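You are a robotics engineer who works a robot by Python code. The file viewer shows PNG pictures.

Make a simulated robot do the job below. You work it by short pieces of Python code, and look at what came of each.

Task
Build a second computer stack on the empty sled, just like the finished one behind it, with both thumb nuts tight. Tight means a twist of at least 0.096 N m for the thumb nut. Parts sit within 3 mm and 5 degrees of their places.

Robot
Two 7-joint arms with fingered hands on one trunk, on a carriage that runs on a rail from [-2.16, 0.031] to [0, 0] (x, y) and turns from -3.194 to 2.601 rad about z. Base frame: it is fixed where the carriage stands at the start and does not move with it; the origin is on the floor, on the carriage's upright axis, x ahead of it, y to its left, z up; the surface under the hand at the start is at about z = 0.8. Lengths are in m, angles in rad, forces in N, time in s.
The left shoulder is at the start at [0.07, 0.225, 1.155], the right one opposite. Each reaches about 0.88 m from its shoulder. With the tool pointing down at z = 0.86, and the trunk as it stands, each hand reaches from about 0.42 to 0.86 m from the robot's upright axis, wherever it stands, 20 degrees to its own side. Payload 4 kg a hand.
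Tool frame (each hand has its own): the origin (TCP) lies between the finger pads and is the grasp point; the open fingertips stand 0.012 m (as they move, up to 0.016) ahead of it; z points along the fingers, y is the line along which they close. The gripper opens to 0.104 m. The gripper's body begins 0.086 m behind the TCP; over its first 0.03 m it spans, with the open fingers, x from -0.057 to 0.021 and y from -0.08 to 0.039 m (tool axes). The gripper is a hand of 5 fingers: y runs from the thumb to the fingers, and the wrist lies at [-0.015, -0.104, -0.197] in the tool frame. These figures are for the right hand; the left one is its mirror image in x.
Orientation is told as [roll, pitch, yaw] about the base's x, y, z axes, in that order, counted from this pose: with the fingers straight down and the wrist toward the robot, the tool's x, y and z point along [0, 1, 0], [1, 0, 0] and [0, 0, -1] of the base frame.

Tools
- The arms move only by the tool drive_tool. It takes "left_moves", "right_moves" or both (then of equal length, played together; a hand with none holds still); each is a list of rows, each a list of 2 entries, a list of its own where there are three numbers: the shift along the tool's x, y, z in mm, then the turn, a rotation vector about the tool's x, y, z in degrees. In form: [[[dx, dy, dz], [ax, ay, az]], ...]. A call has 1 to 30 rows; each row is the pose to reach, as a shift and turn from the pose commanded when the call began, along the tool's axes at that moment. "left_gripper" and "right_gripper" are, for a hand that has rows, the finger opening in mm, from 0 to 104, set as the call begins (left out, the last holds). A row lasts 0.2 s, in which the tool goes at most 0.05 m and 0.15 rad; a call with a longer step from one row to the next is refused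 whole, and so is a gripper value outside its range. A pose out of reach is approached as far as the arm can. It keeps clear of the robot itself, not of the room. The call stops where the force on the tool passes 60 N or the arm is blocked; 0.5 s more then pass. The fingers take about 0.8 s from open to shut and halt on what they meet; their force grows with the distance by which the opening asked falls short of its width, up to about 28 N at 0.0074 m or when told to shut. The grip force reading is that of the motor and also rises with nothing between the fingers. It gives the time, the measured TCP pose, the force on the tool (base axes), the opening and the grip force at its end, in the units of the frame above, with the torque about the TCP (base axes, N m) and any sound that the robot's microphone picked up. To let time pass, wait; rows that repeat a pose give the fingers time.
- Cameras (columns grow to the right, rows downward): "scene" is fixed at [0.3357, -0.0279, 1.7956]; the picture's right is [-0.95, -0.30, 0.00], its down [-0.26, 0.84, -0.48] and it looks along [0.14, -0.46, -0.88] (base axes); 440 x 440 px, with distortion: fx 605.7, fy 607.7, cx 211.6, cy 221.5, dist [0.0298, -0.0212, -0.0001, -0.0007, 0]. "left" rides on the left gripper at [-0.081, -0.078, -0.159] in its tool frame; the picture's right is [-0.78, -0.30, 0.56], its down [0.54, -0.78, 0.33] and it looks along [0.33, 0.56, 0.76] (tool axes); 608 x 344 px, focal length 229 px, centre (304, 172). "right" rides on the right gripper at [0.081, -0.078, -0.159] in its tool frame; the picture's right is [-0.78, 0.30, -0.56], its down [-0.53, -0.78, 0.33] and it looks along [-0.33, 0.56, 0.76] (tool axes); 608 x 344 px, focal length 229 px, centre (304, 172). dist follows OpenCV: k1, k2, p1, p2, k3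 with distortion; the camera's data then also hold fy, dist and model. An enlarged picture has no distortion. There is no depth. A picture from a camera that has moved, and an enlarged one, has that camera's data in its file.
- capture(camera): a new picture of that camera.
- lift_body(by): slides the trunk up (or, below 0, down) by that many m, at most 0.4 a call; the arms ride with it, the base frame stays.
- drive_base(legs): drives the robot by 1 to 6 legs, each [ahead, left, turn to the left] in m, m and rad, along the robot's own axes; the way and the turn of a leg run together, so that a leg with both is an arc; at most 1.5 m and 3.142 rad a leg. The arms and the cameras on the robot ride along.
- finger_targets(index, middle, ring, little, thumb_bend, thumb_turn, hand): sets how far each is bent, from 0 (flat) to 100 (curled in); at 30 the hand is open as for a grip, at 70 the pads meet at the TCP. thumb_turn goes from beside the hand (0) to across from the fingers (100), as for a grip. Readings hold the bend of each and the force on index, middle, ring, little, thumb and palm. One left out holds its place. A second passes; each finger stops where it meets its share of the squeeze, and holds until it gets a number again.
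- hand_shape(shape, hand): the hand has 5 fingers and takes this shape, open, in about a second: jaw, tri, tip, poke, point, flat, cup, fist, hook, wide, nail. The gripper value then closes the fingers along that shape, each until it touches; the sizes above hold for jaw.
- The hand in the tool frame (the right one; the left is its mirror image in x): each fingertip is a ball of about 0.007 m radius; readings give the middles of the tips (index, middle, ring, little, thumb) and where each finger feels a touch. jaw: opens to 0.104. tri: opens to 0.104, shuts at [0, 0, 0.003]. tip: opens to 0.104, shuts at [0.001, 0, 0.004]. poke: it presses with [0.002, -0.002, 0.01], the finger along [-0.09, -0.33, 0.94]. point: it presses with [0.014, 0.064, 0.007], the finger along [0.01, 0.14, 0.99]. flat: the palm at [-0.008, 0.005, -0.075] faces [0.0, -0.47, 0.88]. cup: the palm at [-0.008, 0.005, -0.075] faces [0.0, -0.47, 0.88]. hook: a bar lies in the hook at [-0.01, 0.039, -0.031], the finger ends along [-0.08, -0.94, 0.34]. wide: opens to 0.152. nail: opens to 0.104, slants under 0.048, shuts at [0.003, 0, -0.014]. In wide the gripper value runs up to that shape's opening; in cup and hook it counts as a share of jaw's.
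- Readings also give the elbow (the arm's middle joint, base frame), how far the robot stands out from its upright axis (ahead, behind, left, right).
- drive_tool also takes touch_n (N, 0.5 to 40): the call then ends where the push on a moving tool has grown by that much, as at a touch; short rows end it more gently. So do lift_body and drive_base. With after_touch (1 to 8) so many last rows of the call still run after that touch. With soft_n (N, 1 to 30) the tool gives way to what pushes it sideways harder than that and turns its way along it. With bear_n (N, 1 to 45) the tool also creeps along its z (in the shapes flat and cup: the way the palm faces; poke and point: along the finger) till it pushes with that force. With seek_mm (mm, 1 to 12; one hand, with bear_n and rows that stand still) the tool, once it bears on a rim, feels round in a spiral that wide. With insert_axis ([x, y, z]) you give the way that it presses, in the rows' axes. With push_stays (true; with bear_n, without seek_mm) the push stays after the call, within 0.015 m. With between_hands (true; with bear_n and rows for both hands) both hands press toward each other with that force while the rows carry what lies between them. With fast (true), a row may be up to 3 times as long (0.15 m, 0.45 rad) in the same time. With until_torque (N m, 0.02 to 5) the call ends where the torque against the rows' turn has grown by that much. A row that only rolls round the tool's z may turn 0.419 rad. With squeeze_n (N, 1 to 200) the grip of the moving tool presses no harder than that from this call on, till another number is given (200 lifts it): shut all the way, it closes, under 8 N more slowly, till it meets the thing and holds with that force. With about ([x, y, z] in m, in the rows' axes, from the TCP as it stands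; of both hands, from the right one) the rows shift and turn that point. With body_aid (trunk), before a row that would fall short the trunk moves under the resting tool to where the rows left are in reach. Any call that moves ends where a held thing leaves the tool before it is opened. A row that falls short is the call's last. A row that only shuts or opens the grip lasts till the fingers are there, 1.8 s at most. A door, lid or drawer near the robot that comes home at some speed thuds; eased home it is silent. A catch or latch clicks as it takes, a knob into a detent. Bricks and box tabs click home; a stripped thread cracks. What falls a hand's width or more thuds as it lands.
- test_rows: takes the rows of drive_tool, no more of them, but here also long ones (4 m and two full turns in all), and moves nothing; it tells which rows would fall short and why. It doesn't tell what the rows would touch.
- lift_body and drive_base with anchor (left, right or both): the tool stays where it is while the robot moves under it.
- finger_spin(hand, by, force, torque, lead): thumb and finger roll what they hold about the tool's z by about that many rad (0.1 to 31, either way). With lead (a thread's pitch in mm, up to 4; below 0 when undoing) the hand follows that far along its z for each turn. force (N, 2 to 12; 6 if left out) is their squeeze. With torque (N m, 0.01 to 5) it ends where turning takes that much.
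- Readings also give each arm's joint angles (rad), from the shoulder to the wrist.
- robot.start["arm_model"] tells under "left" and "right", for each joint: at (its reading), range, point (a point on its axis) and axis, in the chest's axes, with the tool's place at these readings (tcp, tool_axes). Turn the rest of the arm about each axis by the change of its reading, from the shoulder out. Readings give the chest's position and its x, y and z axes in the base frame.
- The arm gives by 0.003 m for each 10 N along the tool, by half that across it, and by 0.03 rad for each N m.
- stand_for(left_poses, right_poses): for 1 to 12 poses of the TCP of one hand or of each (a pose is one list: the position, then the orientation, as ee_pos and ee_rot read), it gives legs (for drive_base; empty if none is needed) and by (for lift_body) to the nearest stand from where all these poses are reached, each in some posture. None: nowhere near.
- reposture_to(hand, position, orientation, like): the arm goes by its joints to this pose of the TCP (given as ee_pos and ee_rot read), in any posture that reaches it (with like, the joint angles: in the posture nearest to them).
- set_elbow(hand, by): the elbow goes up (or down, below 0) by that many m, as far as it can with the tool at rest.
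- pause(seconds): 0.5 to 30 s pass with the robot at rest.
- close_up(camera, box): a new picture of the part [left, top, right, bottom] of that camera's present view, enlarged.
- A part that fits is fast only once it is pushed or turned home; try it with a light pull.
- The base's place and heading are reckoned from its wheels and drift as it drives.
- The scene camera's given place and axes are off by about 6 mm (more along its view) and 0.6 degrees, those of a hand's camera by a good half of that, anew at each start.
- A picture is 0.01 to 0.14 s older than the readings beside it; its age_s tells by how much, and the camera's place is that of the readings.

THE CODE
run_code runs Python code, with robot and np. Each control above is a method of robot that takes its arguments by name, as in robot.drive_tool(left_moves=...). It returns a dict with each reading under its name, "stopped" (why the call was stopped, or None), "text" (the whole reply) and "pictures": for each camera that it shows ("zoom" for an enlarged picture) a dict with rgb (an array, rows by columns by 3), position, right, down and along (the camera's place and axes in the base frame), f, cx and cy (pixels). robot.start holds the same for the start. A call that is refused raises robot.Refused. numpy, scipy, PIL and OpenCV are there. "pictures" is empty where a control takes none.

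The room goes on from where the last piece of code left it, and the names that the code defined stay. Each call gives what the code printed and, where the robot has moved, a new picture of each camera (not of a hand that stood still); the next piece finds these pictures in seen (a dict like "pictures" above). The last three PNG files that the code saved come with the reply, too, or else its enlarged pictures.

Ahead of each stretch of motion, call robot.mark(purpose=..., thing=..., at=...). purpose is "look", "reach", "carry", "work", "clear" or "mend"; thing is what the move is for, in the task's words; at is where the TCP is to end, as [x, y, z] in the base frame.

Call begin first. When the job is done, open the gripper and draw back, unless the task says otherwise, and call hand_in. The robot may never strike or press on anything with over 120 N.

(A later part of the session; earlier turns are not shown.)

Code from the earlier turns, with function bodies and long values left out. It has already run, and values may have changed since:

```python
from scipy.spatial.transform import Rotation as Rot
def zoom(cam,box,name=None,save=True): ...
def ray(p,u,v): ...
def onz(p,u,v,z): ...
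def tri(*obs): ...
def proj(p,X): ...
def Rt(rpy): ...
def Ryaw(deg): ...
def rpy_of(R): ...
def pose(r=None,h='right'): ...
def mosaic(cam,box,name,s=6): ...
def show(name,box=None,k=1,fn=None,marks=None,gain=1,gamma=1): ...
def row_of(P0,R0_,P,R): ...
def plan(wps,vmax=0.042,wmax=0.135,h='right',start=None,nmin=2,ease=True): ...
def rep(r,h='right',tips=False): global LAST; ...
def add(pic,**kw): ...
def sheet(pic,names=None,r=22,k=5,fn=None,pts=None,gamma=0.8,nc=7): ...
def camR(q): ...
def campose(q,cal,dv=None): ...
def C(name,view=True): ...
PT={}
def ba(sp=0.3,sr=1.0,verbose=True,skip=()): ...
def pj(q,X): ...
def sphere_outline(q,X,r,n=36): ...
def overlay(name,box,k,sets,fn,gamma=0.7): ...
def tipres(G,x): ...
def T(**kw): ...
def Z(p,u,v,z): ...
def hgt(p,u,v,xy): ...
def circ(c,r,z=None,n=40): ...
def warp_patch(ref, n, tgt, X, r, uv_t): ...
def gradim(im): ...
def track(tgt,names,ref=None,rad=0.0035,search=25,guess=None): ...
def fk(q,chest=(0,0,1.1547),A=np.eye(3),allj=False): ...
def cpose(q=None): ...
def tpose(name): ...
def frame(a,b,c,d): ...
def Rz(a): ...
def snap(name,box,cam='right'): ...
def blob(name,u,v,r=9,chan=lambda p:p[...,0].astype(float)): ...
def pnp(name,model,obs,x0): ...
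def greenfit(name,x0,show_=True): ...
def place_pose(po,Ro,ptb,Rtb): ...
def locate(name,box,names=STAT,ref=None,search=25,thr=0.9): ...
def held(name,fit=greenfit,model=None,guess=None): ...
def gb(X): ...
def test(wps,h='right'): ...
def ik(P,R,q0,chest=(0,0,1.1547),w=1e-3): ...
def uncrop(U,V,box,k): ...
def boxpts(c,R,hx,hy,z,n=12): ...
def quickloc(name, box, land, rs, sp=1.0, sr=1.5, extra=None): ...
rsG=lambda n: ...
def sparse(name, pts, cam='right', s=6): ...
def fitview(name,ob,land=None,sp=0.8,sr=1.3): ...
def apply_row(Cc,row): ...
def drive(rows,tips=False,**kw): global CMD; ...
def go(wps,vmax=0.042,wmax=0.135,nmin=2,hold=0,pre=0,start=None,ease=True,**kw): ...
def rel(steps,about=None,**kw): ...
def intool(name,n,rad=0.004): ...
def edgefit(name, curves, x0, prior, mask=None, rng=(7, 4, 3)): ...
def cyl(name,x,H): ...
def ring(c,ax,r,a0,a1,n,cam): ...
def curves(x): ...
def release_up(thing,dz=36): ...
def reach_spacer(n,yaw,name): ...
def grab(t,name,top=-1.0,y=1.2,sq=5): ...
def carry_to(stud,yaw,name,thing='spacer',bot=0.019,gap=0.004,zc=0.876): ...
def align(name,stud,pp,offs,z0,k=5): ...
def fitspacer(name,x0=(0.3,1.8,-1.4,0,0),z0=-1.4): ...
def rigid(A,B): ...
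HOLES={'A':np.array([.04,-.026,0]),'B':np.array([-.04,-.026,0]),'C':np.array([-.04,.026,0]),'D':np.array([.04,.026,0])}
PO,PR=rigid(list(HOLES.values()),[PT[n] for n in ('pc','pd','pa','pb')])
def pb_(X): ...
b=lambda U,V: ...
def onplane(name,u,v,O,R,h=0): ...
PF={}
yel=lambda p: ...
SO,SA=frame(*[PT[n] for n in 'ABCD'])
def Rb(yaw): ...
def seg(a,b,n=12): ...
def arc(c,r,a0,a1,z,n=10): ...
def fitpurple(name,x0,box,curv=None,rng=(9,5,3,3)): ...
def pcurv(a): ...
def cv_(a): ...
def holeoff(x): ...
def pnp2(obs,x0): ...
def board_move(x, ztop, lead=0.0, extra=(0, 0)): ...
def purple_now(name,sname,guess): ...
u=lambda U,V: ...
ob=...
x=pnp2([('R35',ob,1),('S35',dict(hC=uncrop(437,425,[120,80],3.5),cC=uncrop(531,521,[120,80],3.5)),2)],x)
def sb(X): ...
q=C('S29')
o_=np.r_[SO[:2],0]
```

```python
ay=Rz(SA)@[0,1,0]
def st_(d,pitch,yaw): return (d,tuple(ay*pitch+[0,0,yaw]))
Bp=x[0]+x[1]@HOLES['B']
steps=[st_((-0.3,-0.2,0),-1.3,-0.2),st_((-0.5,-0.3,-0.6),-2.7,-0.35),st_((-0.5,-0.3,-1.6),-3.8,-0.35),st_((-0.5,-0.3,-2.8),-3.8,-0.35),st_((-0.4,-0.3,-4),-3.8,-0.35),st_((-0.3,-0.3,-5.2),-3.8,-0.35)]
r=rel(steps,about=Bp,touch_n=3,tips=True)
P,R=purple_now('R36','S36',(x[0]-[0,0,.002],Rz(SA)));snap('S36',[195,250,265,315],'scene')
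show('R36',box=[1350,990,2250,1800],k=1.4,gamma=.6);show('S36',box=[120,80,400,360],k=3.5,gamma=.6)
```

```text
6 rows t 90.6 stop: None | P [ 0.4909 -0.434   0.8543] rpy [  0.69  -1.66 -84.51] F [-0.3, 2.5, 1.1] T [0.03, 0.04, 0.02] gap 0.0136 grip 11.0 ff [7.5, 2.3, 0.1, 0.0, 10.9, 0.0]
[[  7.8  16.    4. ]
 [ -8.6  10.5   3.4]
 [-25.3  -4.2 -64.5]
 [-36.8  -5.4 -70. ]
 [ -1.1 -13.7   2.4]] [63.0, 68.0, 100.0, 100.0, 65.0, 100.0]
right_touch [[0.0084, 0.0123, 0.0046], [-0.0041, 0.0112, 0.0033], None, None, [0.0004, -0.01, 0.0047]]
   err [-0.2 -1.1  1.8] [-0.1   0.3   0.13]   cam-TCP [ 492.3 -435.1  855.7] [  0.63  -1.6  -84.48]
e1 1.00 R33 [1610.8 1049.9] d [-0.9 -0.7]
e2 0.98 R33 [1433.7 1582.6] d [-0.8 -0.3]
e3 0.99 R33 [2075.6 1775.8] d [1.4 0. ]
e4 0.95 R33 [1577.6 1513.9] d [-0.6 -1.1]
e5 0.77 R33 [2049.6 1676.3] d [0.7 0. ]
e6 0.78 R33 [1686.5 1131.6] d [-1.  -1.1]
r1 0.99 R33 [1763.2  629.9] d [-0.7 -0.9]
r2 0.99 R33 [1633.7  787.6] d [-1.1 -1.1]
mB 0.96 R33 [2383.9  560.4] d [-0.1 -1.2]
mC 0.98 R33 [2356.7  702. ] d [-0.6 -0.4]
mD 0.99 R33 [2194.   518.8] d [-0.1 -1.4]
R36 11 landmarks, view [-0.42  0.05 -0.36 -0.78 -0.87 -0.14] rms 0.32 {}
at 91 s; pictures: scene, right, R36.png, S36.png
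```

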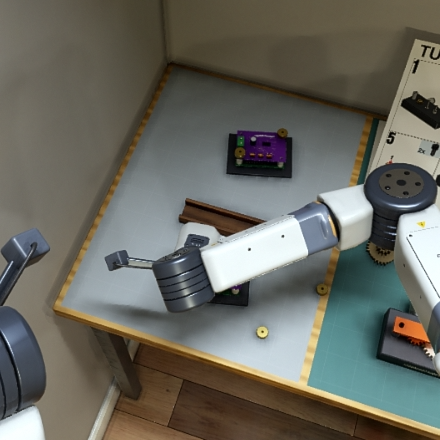

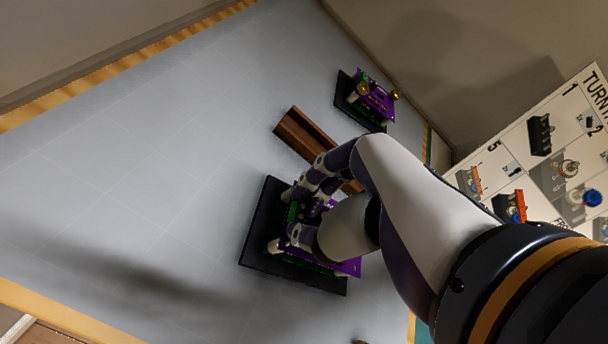

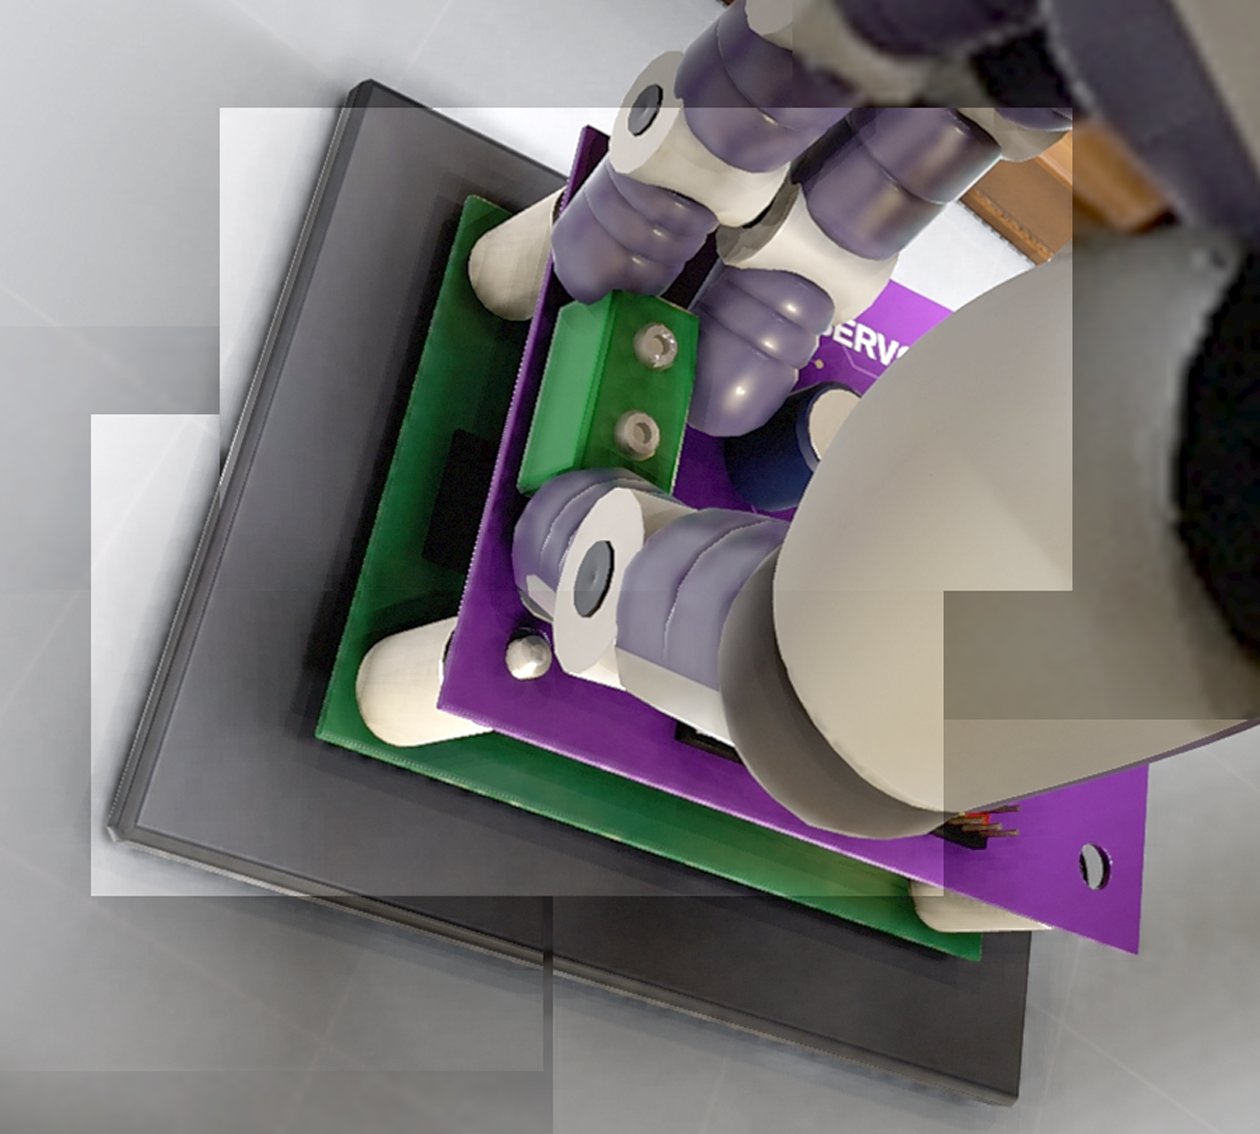

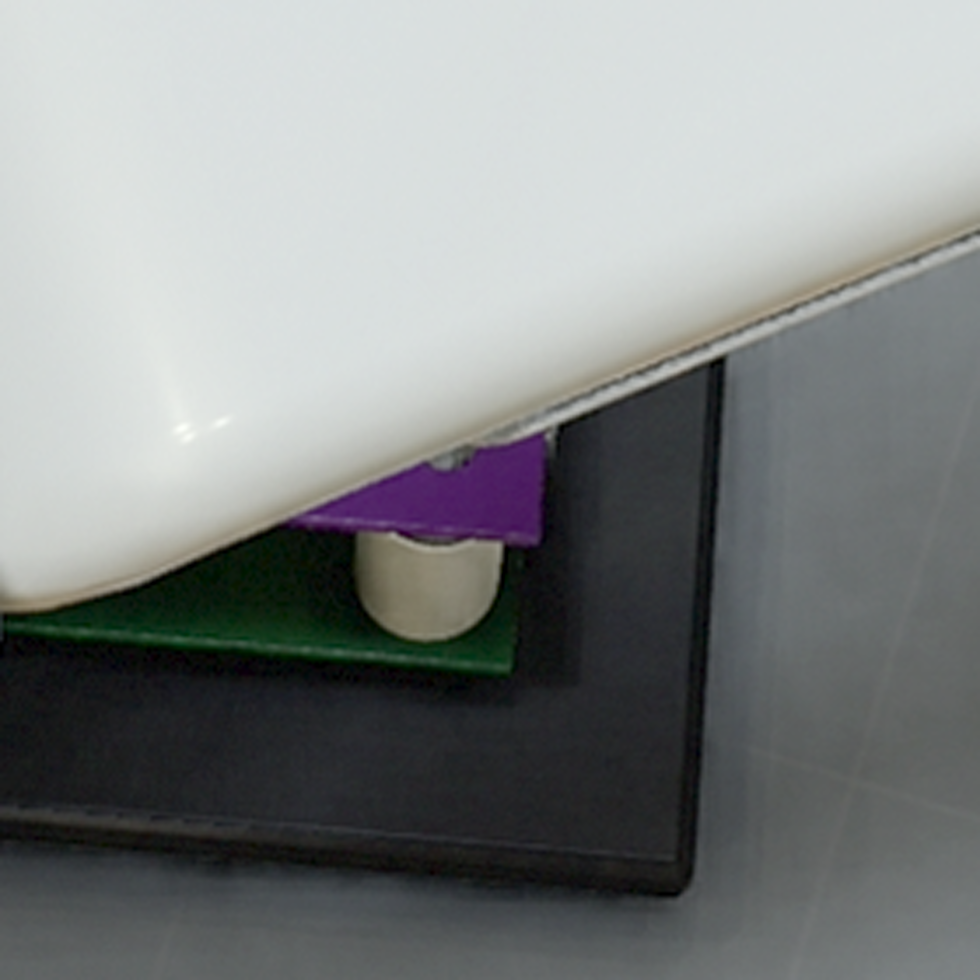

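```python
ob=dict(cA=u(586,126),cD=u(440,705),hD=u(527,654),hC=u(1095,866),cC=u(1138,953),k1=u(658,346),k2=u(640,434),v6=u(819,364))
x=pnp2([('R36',ob,1),('S36',dict(cC=uncrop(541,541,[120,80],3.5)),2)],x);holeoff(x)
print([ (Rz(SA).T@(x[0]+x[1]@np.array(p)*1e-3-np.r_[SO[:2],0])*1e3).round(1) for p in ((-17.5,-26.5,-18.2),(27.5,-26.5,-18.2))])
```

```text
res [ 2.4  0.4  2.8 -0.   0.4 -1.3  0.2 -0.2 -0.4 -0.  -1.   0.6 -0.7  0.7 -0.1  0.6 -2.5 -0.6]
board [ 0.4539 -0.4453  0.842 ] [-0.48  0.35 -0.13]
{'A': [-0.49, -0.87, 2.59], 'B': [-0.65, -0.69, -2.72], 'C': [-0.59, -0.58, 2.6], 'D': [-0.44, -0.76, -3.63]}
[array([-18.4, -27.2, 824.2]), array([ 26.6, -27.3, 823.9])]
at 91 s; pictures: none, as the robot has not moved
```

```python
r=rel([(0.2,0.4,-z) for z in (0.8,1.8,2.8,3.8,4.8)],touch_n=3,tips=True)
P,R=purple_now('R37','S37',(x[0]-[0,0,.003],Rz(SA)));snap('S37',[195,250,265,315],'scene')
show('R37',box=[1350,990,2250,1800],k=1.4,gamma=.6);show('S37',box=[120,80,400,360],k=3.5,gamma=.6)
print([l for l in r['text'].split('\n') if 'sound' in l or 'heard' in l or 'click' in l])
```

```text
5 rows t 92.0 stop: None | P [ 0.4917 -0.4315  0.8493] rpy [  0.69  -1.66 -84.51] F [-0.8, 0.0, 1.5] T [0.06, 0.01, -0.05] gap 0.0137 grip 11.2 ff [8.8, 2.5, 0.1, 0.0, 10.9, 0.1]
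[[  7.8  16.    4. ]
 [ -8.9  11.6   3.5]
 [-25.3  -4.2 -64.5]
 [-36.8  -5.4 -70. ]
 [ -1.1 -13.7   2.4]] [63.0, 68.0, 100.0, 100.0, 65.0, 100.0]
right_touch [[0.0081, 0.012, 0.0038], [-0.004, 0.01, 0.0027], None, None, [0.0008, -0.0108, 0.0053]]
   err [0.2 0.4 0.7] [-0.11  0.18  0.06]   cam-TCP [ 492.7 -433.8  849.8] [  0.68  -1.64 -84.53]
e1 0.99 R33 [1627.7 1036.7] d [-2.8  0.7]
e2 0.83 R33 [1448.8 1570.4] d [-6.7 -3.7]
e3 0.99 R33 [2097.9 1770.3] d [-2.2 -0.7]
e4 0.92 R33 [1600.9 1504.2] d [-0.2 -0.9]
e5 0.77 R33 [2074.1 1668. ] d [-1.3 -1.8]
e6 0.67 R33 [1706.6 1117.5] d [-1.6 -1.2]
r1 0.99 R33 [1778.9  614.2] d [-2.2  0.8]
r2 0.99 R33 [1648.4  773. ] d [-2.9  0.3]
mB 0.97 R33 [2399.3  548.7] d [-1.8  0.6]
mC 0.98 R33 [2372.2  690.6] d [-2.9  1. ]
mD 0.99 R33 [2210.1  504.8] d [-2.   0.5]
R37 11 landmarks, view [-0.46  0.33  0.33 -1.05 -0.69  0.33] rms 1.29 {'e2': [4.5, 2.2], 'e4': [-2.2, -0.5]}
[]
at 92 s; pictures: scene, right, R37.png, S37.png
```

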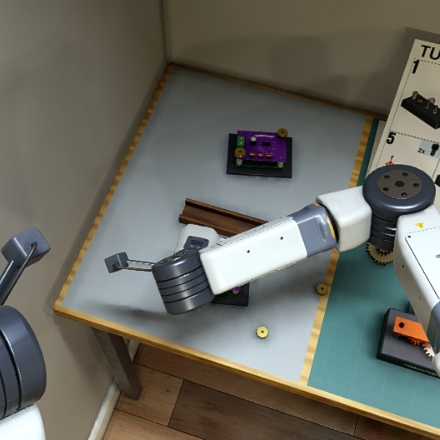

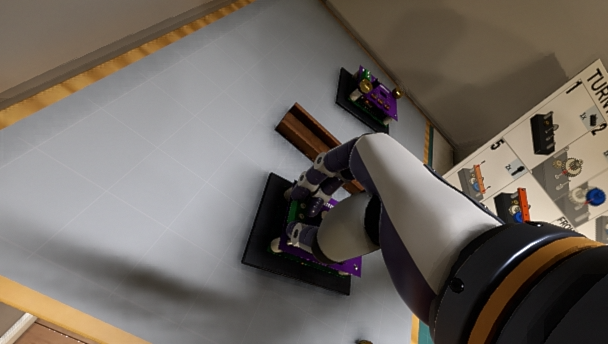

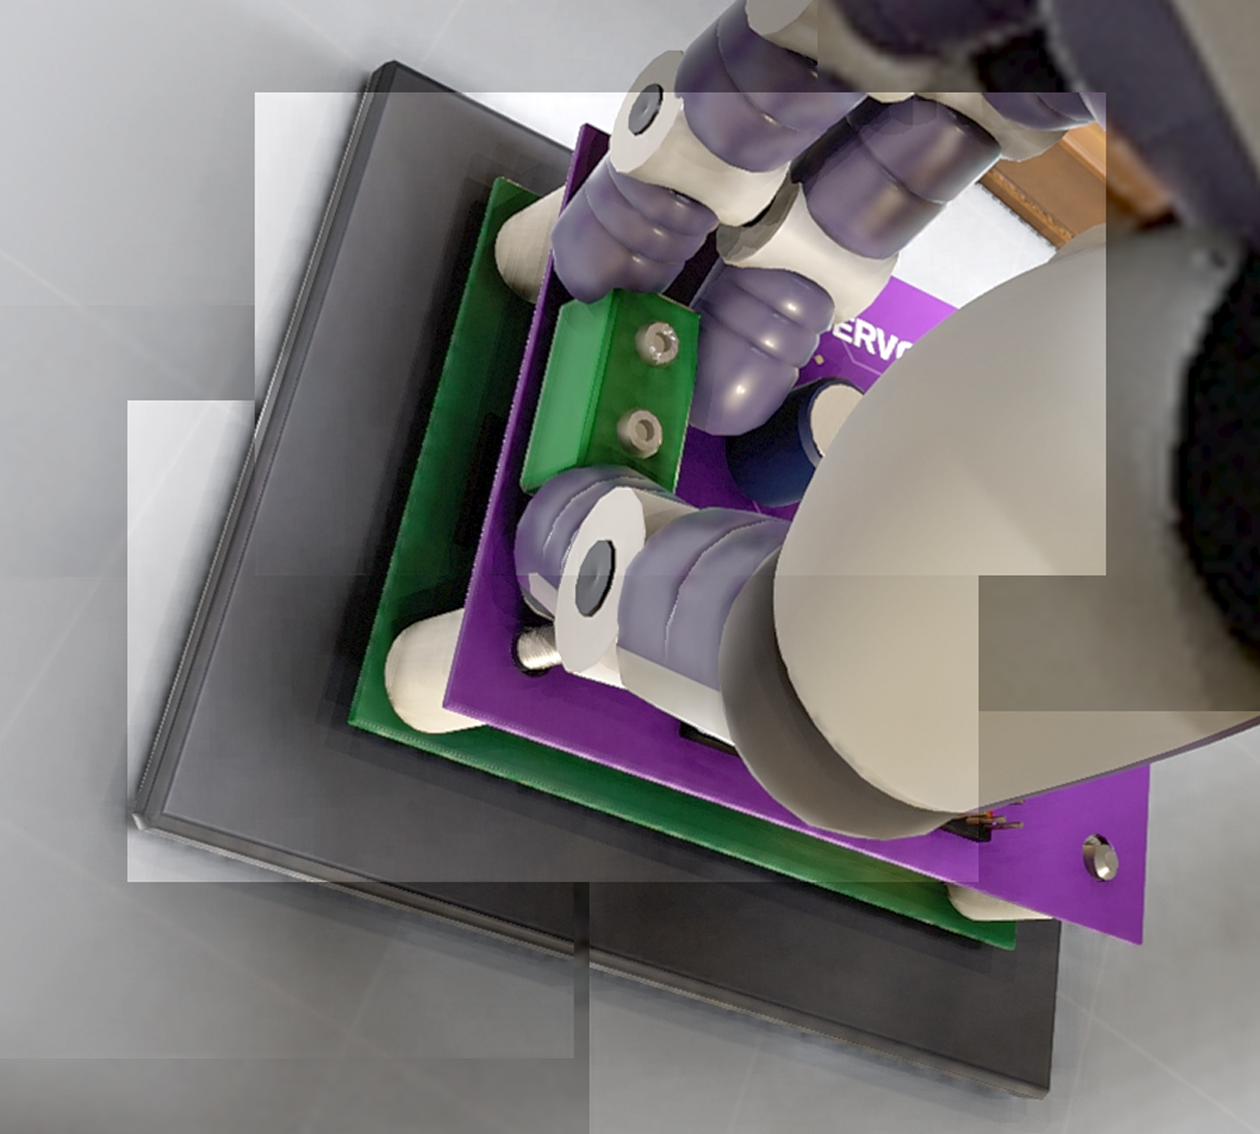

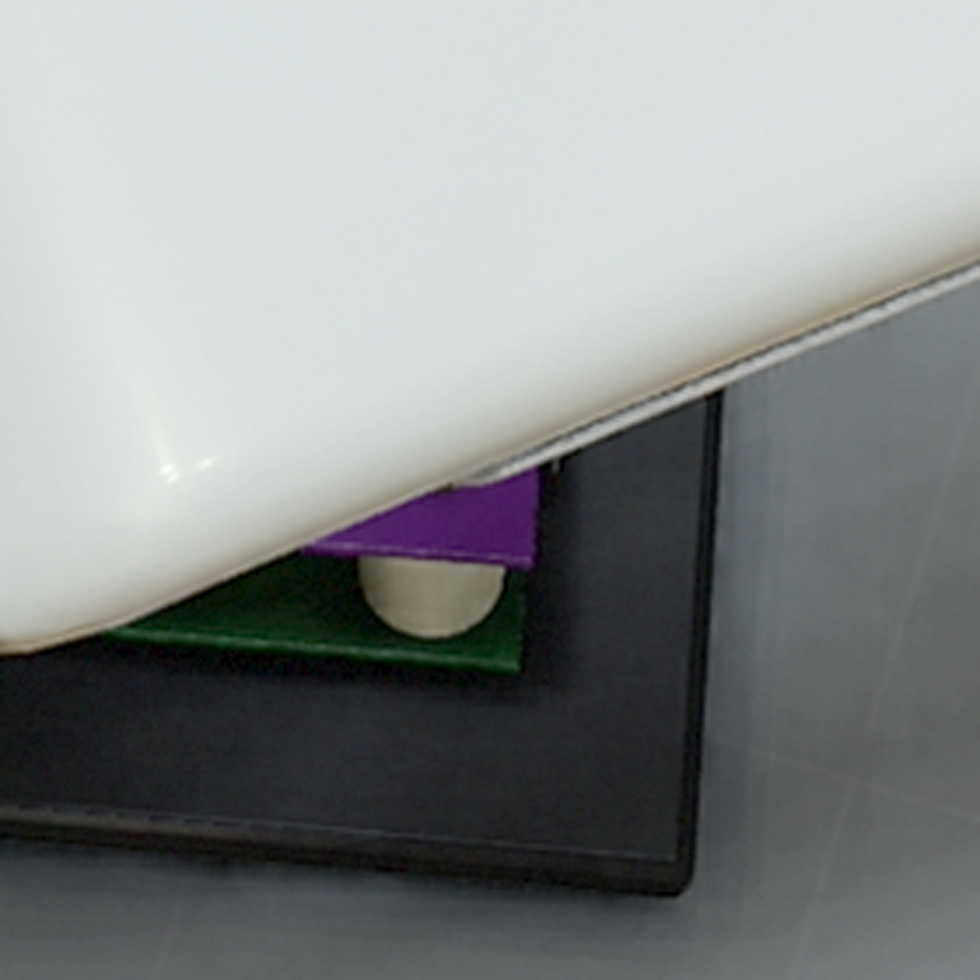

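```python
ob=dict(cA=u(585,123),cD=u(447,704),hD=u(533,651),hC=u(1100,857),cC=u(1142,943),k1=u(660,343),k2=u(643,432),v6=u(819,359))
x=pnp2([('R37',ob,1),('S37',dict(cC=uncrop(532,563,[120,80],3.5)),2)],x);holeoff(x)
mo=pnp2([('R1',dict(cA=(1273,89),cD=(1199,305),cC=(1581,488),k1=(1297,156),k2=(1288,188)),1),('S1',dict(cA=(92,111.5),cD=(81.5,281.5),k1=(113,159),k2=(112,184.5)),1)],(np.mean([PT[n] for n in('mA','mC')],0),Rz(SA)))
print('model top',mo[0],Rot.from_matrix(mo[1]).as_euler('xyz',degrees=True),PT['mA'],PT['mB'])
```

```text
res [ 1.9  0.4  2.3  0.2  0.  -0.4 -0.2 -0.7  0.4 -0.4 -1.   0.3 -0.5 -0.   0.1  0.3 -1.3  0.4]
board [ 0.4544 -0.4445  0.8372] [-0.25  0.18  0.53]
{'A': [0.24, 0.45, -2.2], 'B': [0.28, -0.27, -7.75], 'C': [-0.24, -0.29, -2.23], 'D': [-0.29, 0.44, -8.21]}
res [ 0.6 -0.1  0.7 -0.5  0.  -0.1  0.2  0.2 -0.6  0.4 -0.6 -0.1 -0.2 -0.5 -0.1  0.6 -0.2  0.3]
model top [ 0.4447 -0.7228  0.8378] [-0.0505  0.2282 13.397 ] [ 0.4896 -0.7387  0.8394] [ 0.4118 -0.7573  0.8508]
at 92 s; pictures: none, as the robot has not moved
```

```python
q=C('R2');m=PT['mD']
overlay('R2',[1330,100,1530,320],4,[pj(q,circ(m,.0095)),pj(q,circ(m,.01,m[2]-.010)),pj(q,circ(m,.0065,m[2]-.013))],'a.png',gamma=.45)
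show('R16',box=[1790,1225,1880,1300],k=12,gamma=.7,fn='b.png')
q=C('R16');P,R=tpose('R16');print('px per mm along stud',np.linalg.norm(pj(q,PT['D'])-pj(q,PT['D']-[0,0,.001])))
q=C('R7')
overlay('R7',[620,560,860,840],4,[np.vstack([pj(q,boxpts(PO+PR@[xc,.0255,0],PR,.005,.0038,0.0025,n=5)) for xc in (.016,0,-.016)]),np.vstack([pj(q,boxpts(PO+PR@[xc,.0255,0],PR,.0038,.0025,0.0085,n=2)) for xc in (.016,0,-.016)])],'c.png',gamma=.6)
```

```text
px per mm along stud 4.318996374757535
at 92 s; pictures: a.png, b.png, c.png
```

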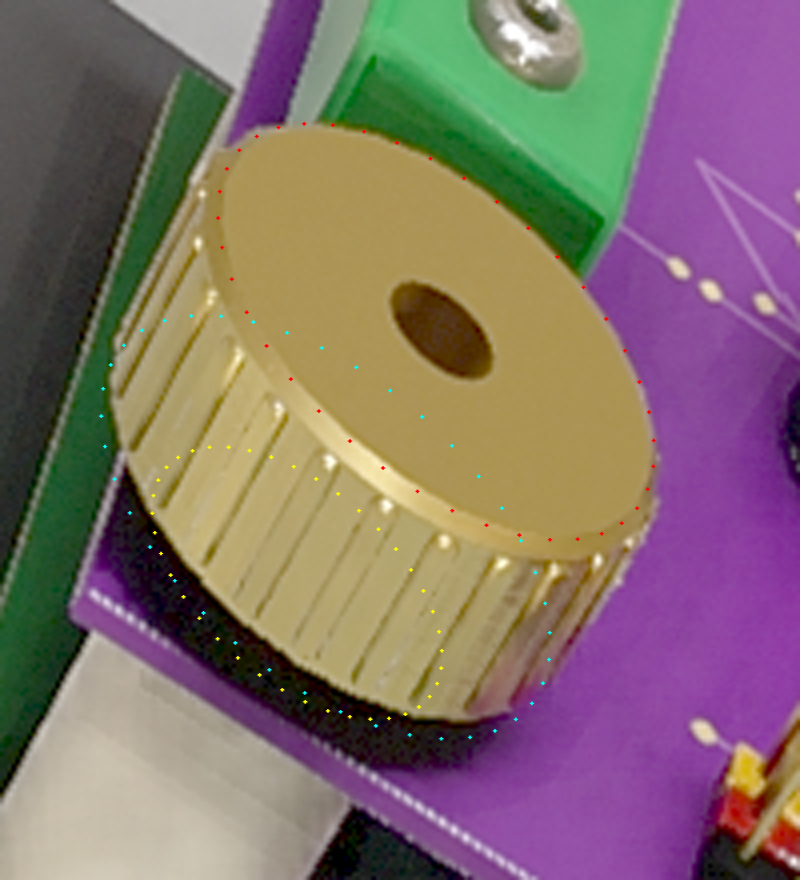

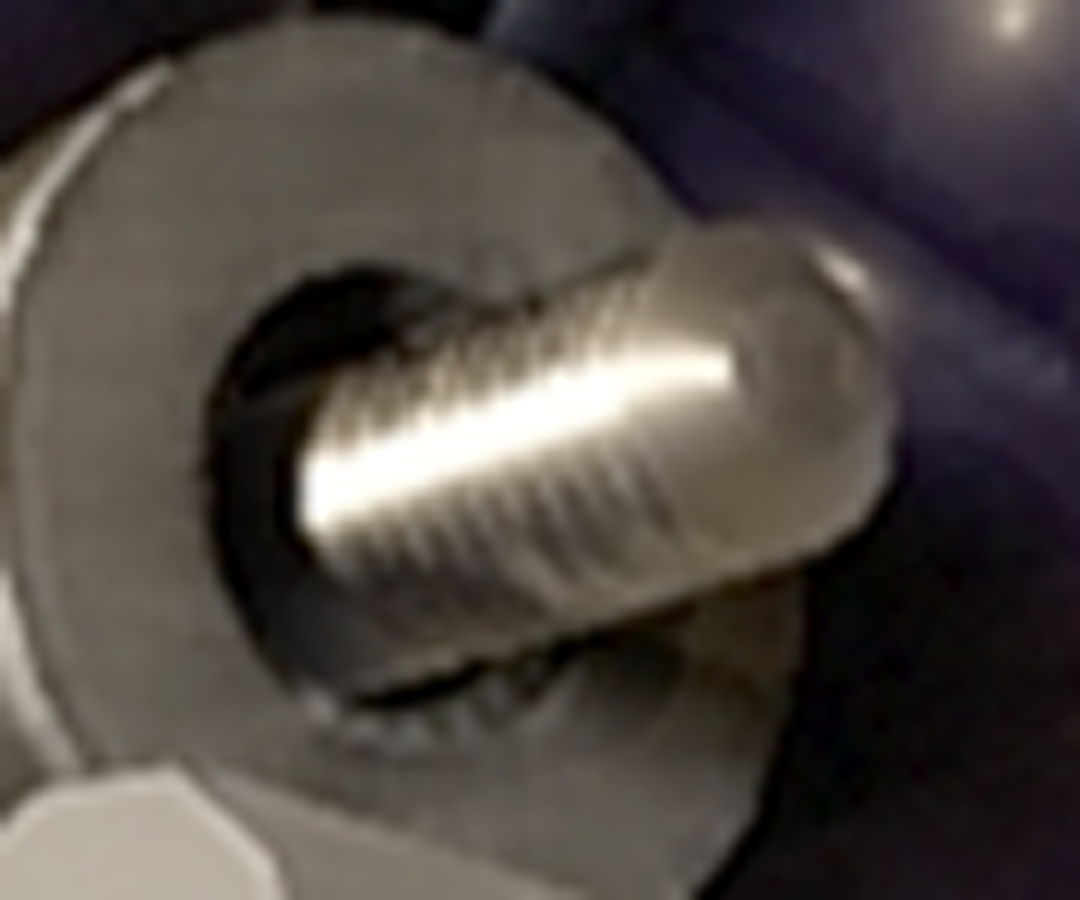

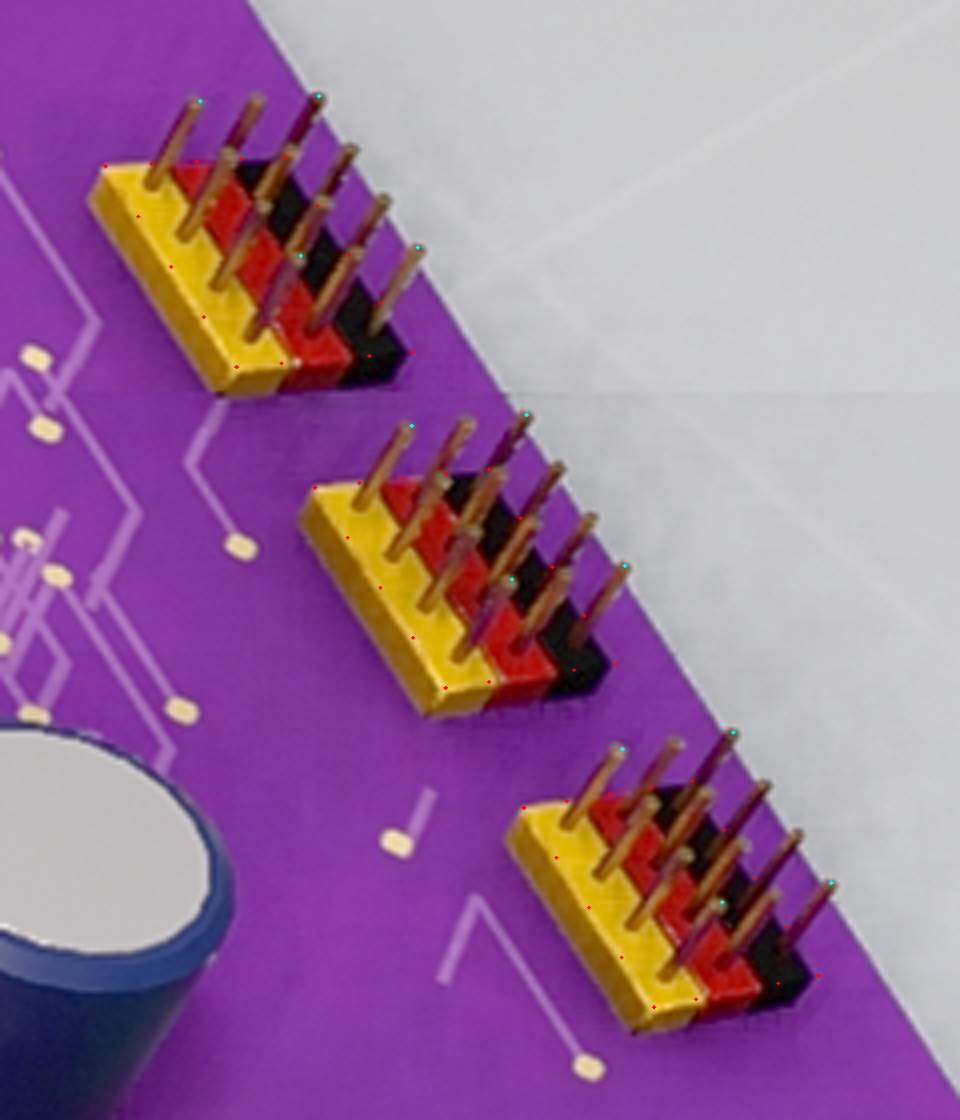

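```python
robot.mark(purpose='clear',thing='purple servo driver board',at=[0.49,-0.44,0.89])
bx_=lambda a,b,z:tuple(Rz(SA)@np.array([a,b,z],float))
r=rel([bx_(0,-0.8,0),bx_(1,-1.3,1),bx_(5,-1.3,5),bx_(7,-1.3,16),bx_(4,-1.3,38)],grip=24,tips=True)
P,R=purple_now('R38','S38',(x[0],Rz(SA)))
show('R38',box=[1200,950,2100,1800],k=1.3,gamma=.6)
```

```text
5 rows t 94.2 stop: None | P [ 0.4951 -0.4321  0.8873] rpy [  0.8   -1.66 -84.4 ] F [0.1, -1.0, 0.3] T [0.02, -0.01, -0.01] gap 0.0231 grip 0.1 ff [0.0, 0.0, 0.1, 0.0, 0.1, 0.1]
[[  8.4  18.6   4.1]
 [ -8.8  18.    3.7]
 [-25.3  -4.8 -59.9]
 [-34.4  -8.5 -65. ]
 [  0.  -20.7   3.5]] [60.0, 61.0, 98.0, 98.0, 62.0, 100.0]
   err [-1.4  0.   0.9] [-0.25  0.12  0.2 ]   cam-TCP [ 494.9 -434.5  888.4] [  0.69  -1.79 -84.37]
e1 0.99 R33 [1555.3 1113.9] d [ 3.6 -0.4]
e2 0.99 R33 [1385.  1601.2] d [4.2 1.2]
e3 1.00 R33 [1976.5 1774.2] d [3.3 0.4]
e4 0.93 R33 [1514.5 1543.6] d [4.  4.5]
e5 0.82 R33 [1951.  1684.9] d [4.2 2. ]
e6 0.70 R33 [1618.4 1196.1] d [-0.1  5.9]
r1 0.99 R33 [1703.1  719.1] d [ 3.4 -1.5]
r2 0.99 R33 [1582.3  866.2] d [ 2.9 -1.6]
mB 0.99 R33 [2305.8  629.8] d [ 4.6 -2.2]
mC 0.96 R33 [2276.5  764.6] d [ 3.8 -2.3]
mD 0.99 R33 [2115.8  601. ] d [ 4.2 -2.3]
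R38 11 landmarks, view [ 0.66 -0.77 -0.66  2.43  0.53 -1.01] rms 1.57 {'e4': [-0.3, -2.8], 'e6': [3.6, -5.4]}
at 94 s; pictures: scene, right, R38.png
```

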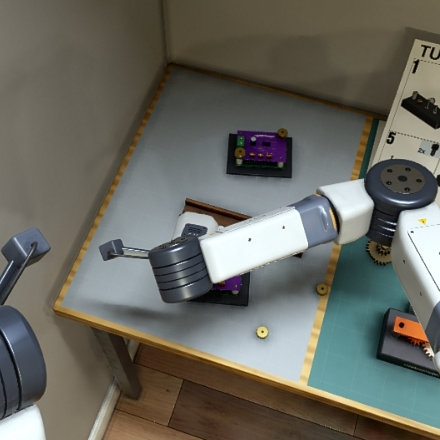

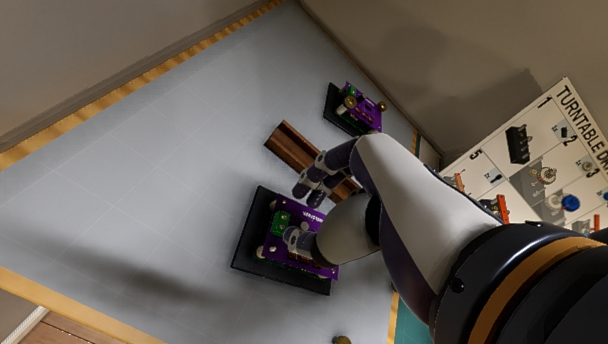

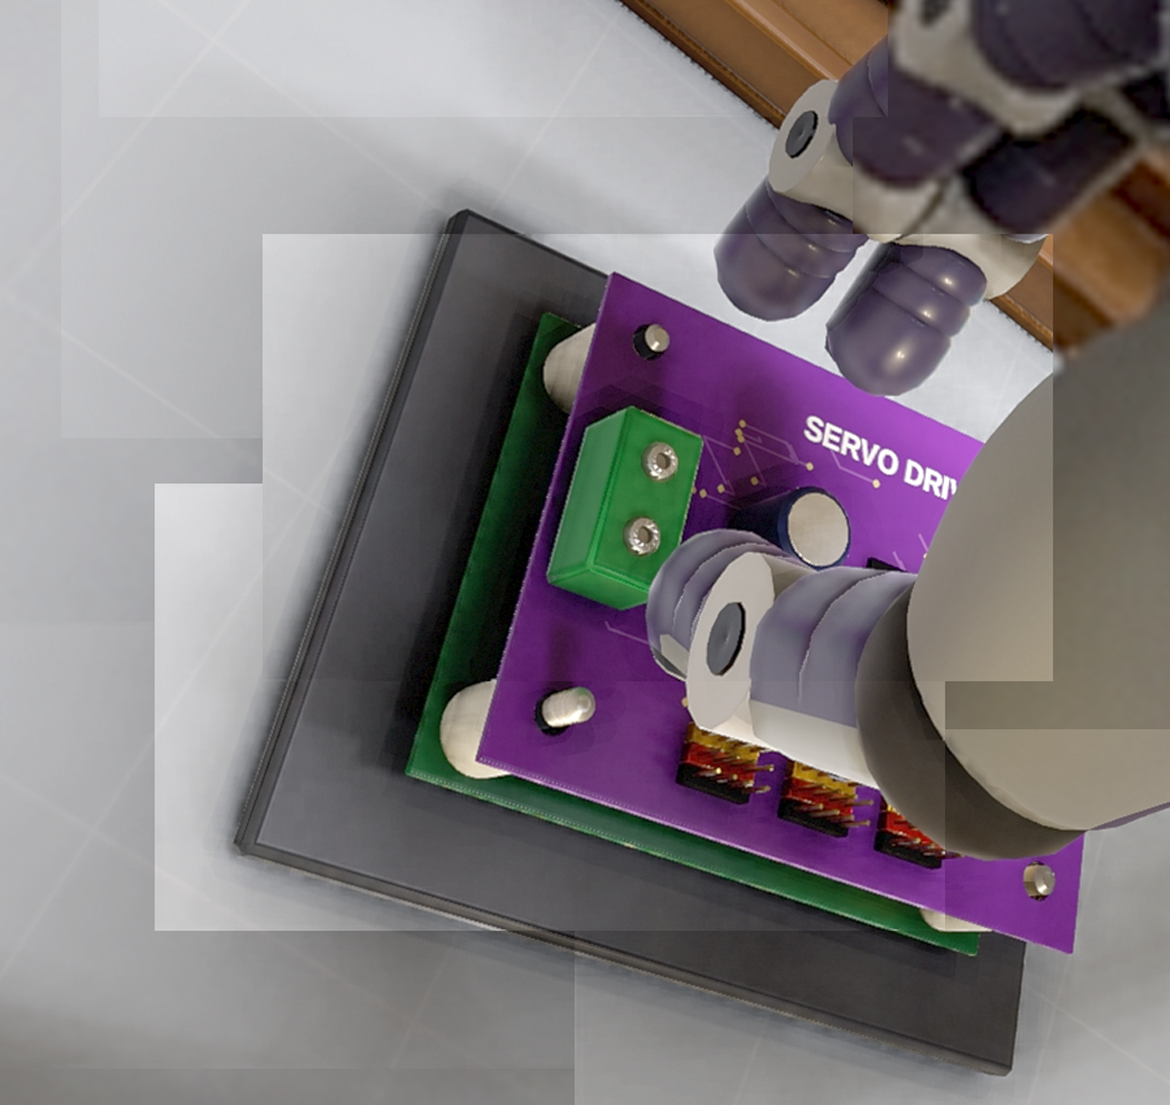

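```python
n=PT['n2'];print(n,PT['n1'])
robot.mark(purpose='reach',thing='thumb nut',at=[float(n[0]),float(n[1]),0.814])
rep(robot.hand_shape(shape='tip',hand='right'),tips=True)
Rg=Ryaw(10)
wps=[((0.385,-0.455,0.893),Ryaw(-35)),((n[0]+0.006,n[1],0.862),Rg),((n[0],n[1],0.8185),Rg)]
test(wps)
r=go(wps,grip=36,hold=1,tips=True)
sparse('R39',[n]);t,P,R=intool('R39','n2',rad=0.005);print(t)
show('R39',box=[1550,1000,2050,1530],k=1.8,gamma=.8,fn='b.png')
snap('S39',[176,238,256,310],'scene'); show('S39',k=2,gamma=.7)
```

```text
[ 0.2661 -0.4786  0.8131] [ 0.3459 -0.3719  0.8131]
t 95.1 stop: None | P [ 0.4951 -0.4323  0.8868] rpy [  0.74  -1.72 -84.45] F [-0.2, 0.5, 0.5] T [0.02, 0.04, 0.03] gap 0.0937 grip 0.0 ff [0.0, 0.1, 0.0, 0.0, 0.0, 0.0]
[[  1.2  54.8   3.5]
 [ -9.2  -4.6 -44.2]
 [-26.   -7.3 -55.1]
 [-36.1  -7.9 -62.3]
 [ -0.6 -58.4   2.2]] [33.0, 91.0, 95.0, 96.0, 35.0, 98.0]
every row is in reach
15 rows t 98.7 stop: None | P [ 0.2653 -0.4771  0.8156] rpy [ 0.11 -0.17  9.8 ] F [0.0, -0.3, 0.2] T [-0.02, 0.02, -0.02] gap 0.0381 grip 0.1 ff [0.0, 0.0, 0.0, 0.1, 0.1, 0.0]
[[  0.1  25.    4.3]
 [ -9.3  -4.2 -47. ]
 [-26.   -7.3 -55.1]
 [-35.7  -7.5 -60.3]
 [ -0.2 -26.5   3.1]] [56.0, 93.0, 95.0, 96.0, 55.0, 100.0]
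   err [-0.6  1.2 -2.6] [ 0.15 -0.09 -0.29]   cam-TCP [ 265.4 -477.3  815.9] [ 0.13 -0.11  9.71]
n2 0.93 R7 [1804.1 1282.5] d [-9.2 -3.7]
[0.1509 0.1936 2.7586]
at 99 s; pictures: scene, right, b.png, S39.png
```

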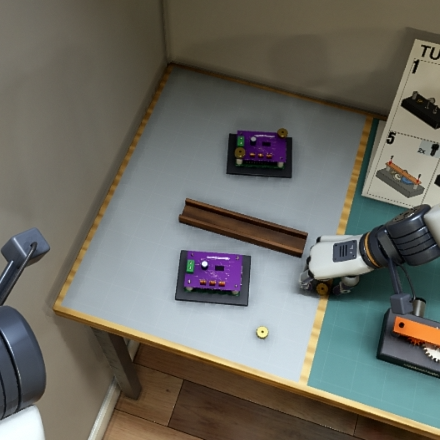

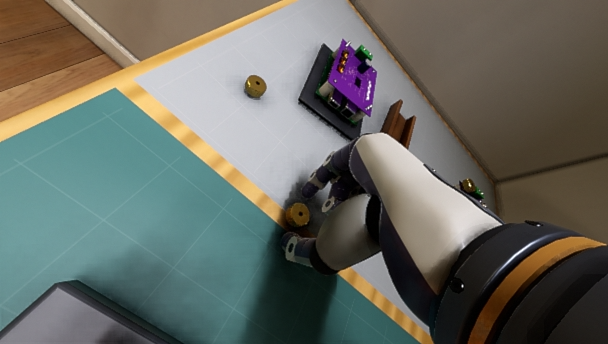

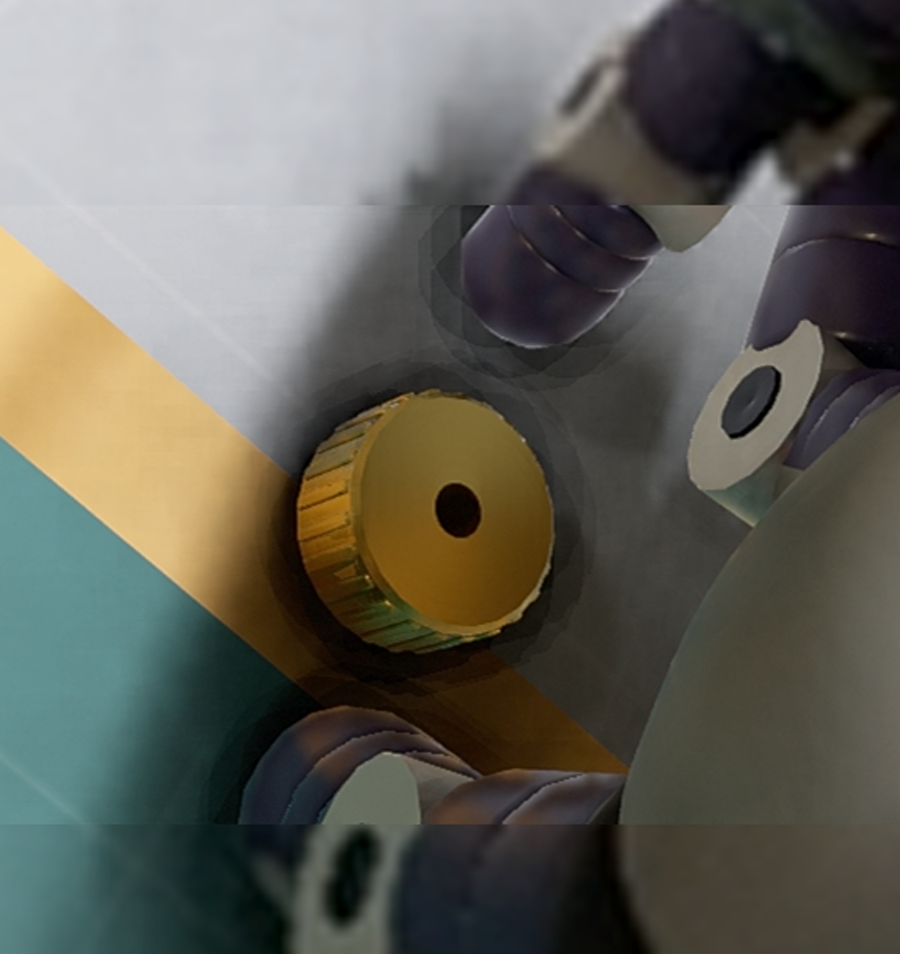

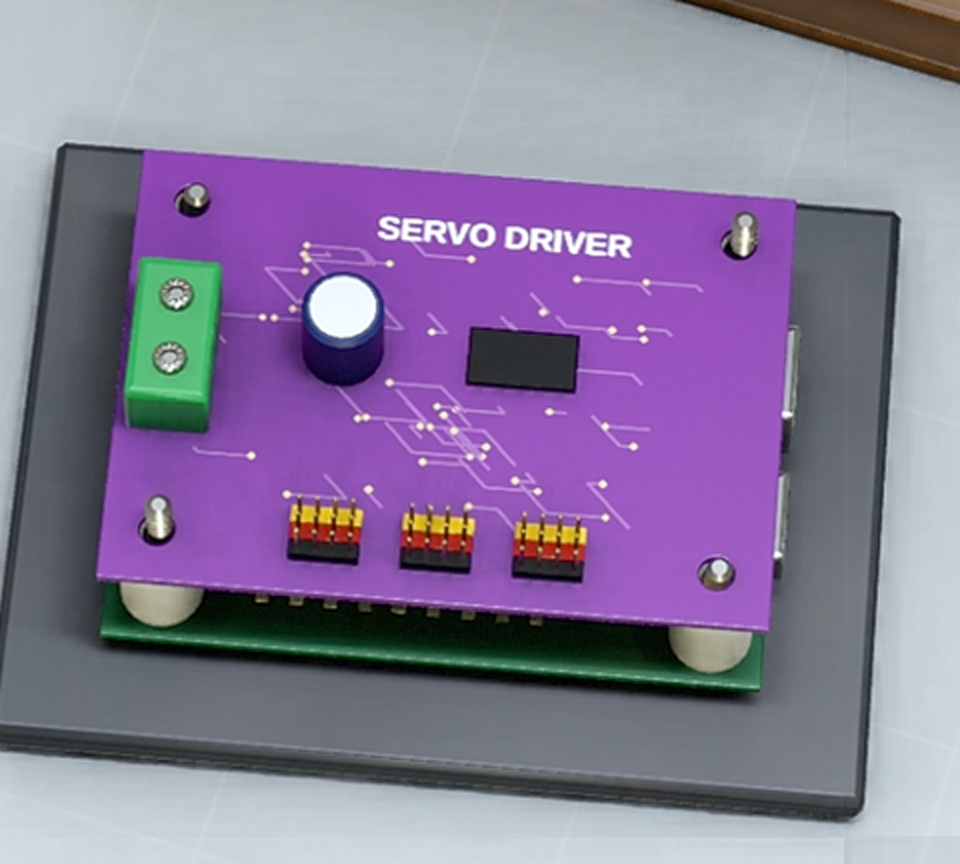

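```python
snap('R39s',[290,25,390,145]); show('R39s',k=1.6,gamma=.55)
def viafit(name,x,r,tol=5):
    q=C(name);ob={}
    for n in PF:
        if n[0]!='v': continue
        uv=pj(q,x[0]+x[1]@PF[n])[0]
        try: b=blob(name,*uv,r=r,chan=yel)
        except Exception: b=None
        if b is not None and np.linalg.norm(b-uv)<tol: ob[n]=b
    return ob
x0=(np.r_[SO[:2],0.8376]+Rz(SA)@[.0005,0,0],Rz(SA))
oS=viafit('S39',x0,4,3);oR=viafit('R38',x0,7,6);print(len(oS),len(oR))
PX=pnp2([('S39',oS,2),('R38',oR,1)],x0);holeoff(PX)
grab(t,'R40',top=-0.3,y=-0.3,sq=6)
```

```text
26 13
res [ 0.9 -2.4 -1.1 -0.   0.4 -1.4  0.9  0.2 -0.5  2.1 -0.  -0.   1.   0.3 -1.9 -0.1 -1.1 -0.3  0.1 -0.8  1.2 -0.1  0.4 -0.1  1.6 -0.4  1.7  0.4 -0.7 -0.8 -0.7
  0.1 -0.8  0.2  0.1  0.1  1.5 -0.5 -0.  -0.3 -0.5 -2.2 -0.6 -0.3 -0.2 -0.3  0.4  0.6 -0.9  3.3 -0.6 -0.   3.6  4.1 -3.2  1.  -0.2  0.3  0.3  0.5 -1.2  3.2
 -4.2 -2.1  0.7  0.6  0.4  0.5  0.9  0.6  0.9  0.8 -1.3 -1.5 -1.1 -0.8  0.2  0.5]
board [ 0.4547 -0.444   0.8378] [ 0.36 -0.49  0.5 ]
{'A': [0.53, 0.9, -1.44], 'B': [0.57, 0.22, -7.93], 'C': [0.07, 0.21, -1.85], 'D': [0.03, 0.89, -6.9]}
6 rows t 100.3 stop: None | P [ 0.2665 -0.4775  0.8134] rpy [ 0.17 -0.11 10.14] F [0.0, -0.3, -0.2] T [0.0, 0.0, -0.02] gap 0.0187 grip 6.2 ff [4.5, 0.0, 0.0, 0.0, 4.7, 0.1]
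[[  1.6  13.9   3. ]
 [ -9.7  -4.1 -49.8]
 [-25.   -7.5 -58.6]
 [-36.3  -8.2 -63.5]
 [  0.1 -16.2   2.6]] [65.0, 95.0, 97.0, 98.0, 62.0, 100.0]
right_touch [[0.0008, 0.0086, 0.0027], None, None, None, [-0.0002, -0.0103, 0.0019]]
   err [ 0.2 -0.9 -1.5] [ 0.08 -0.05  0.13]   cam-TCP [ 266.5 -479.4  813.2] [ 0.1  -0.09 10.07]
at 100 s; pictures: scene, right, R39s.png, b.png
```

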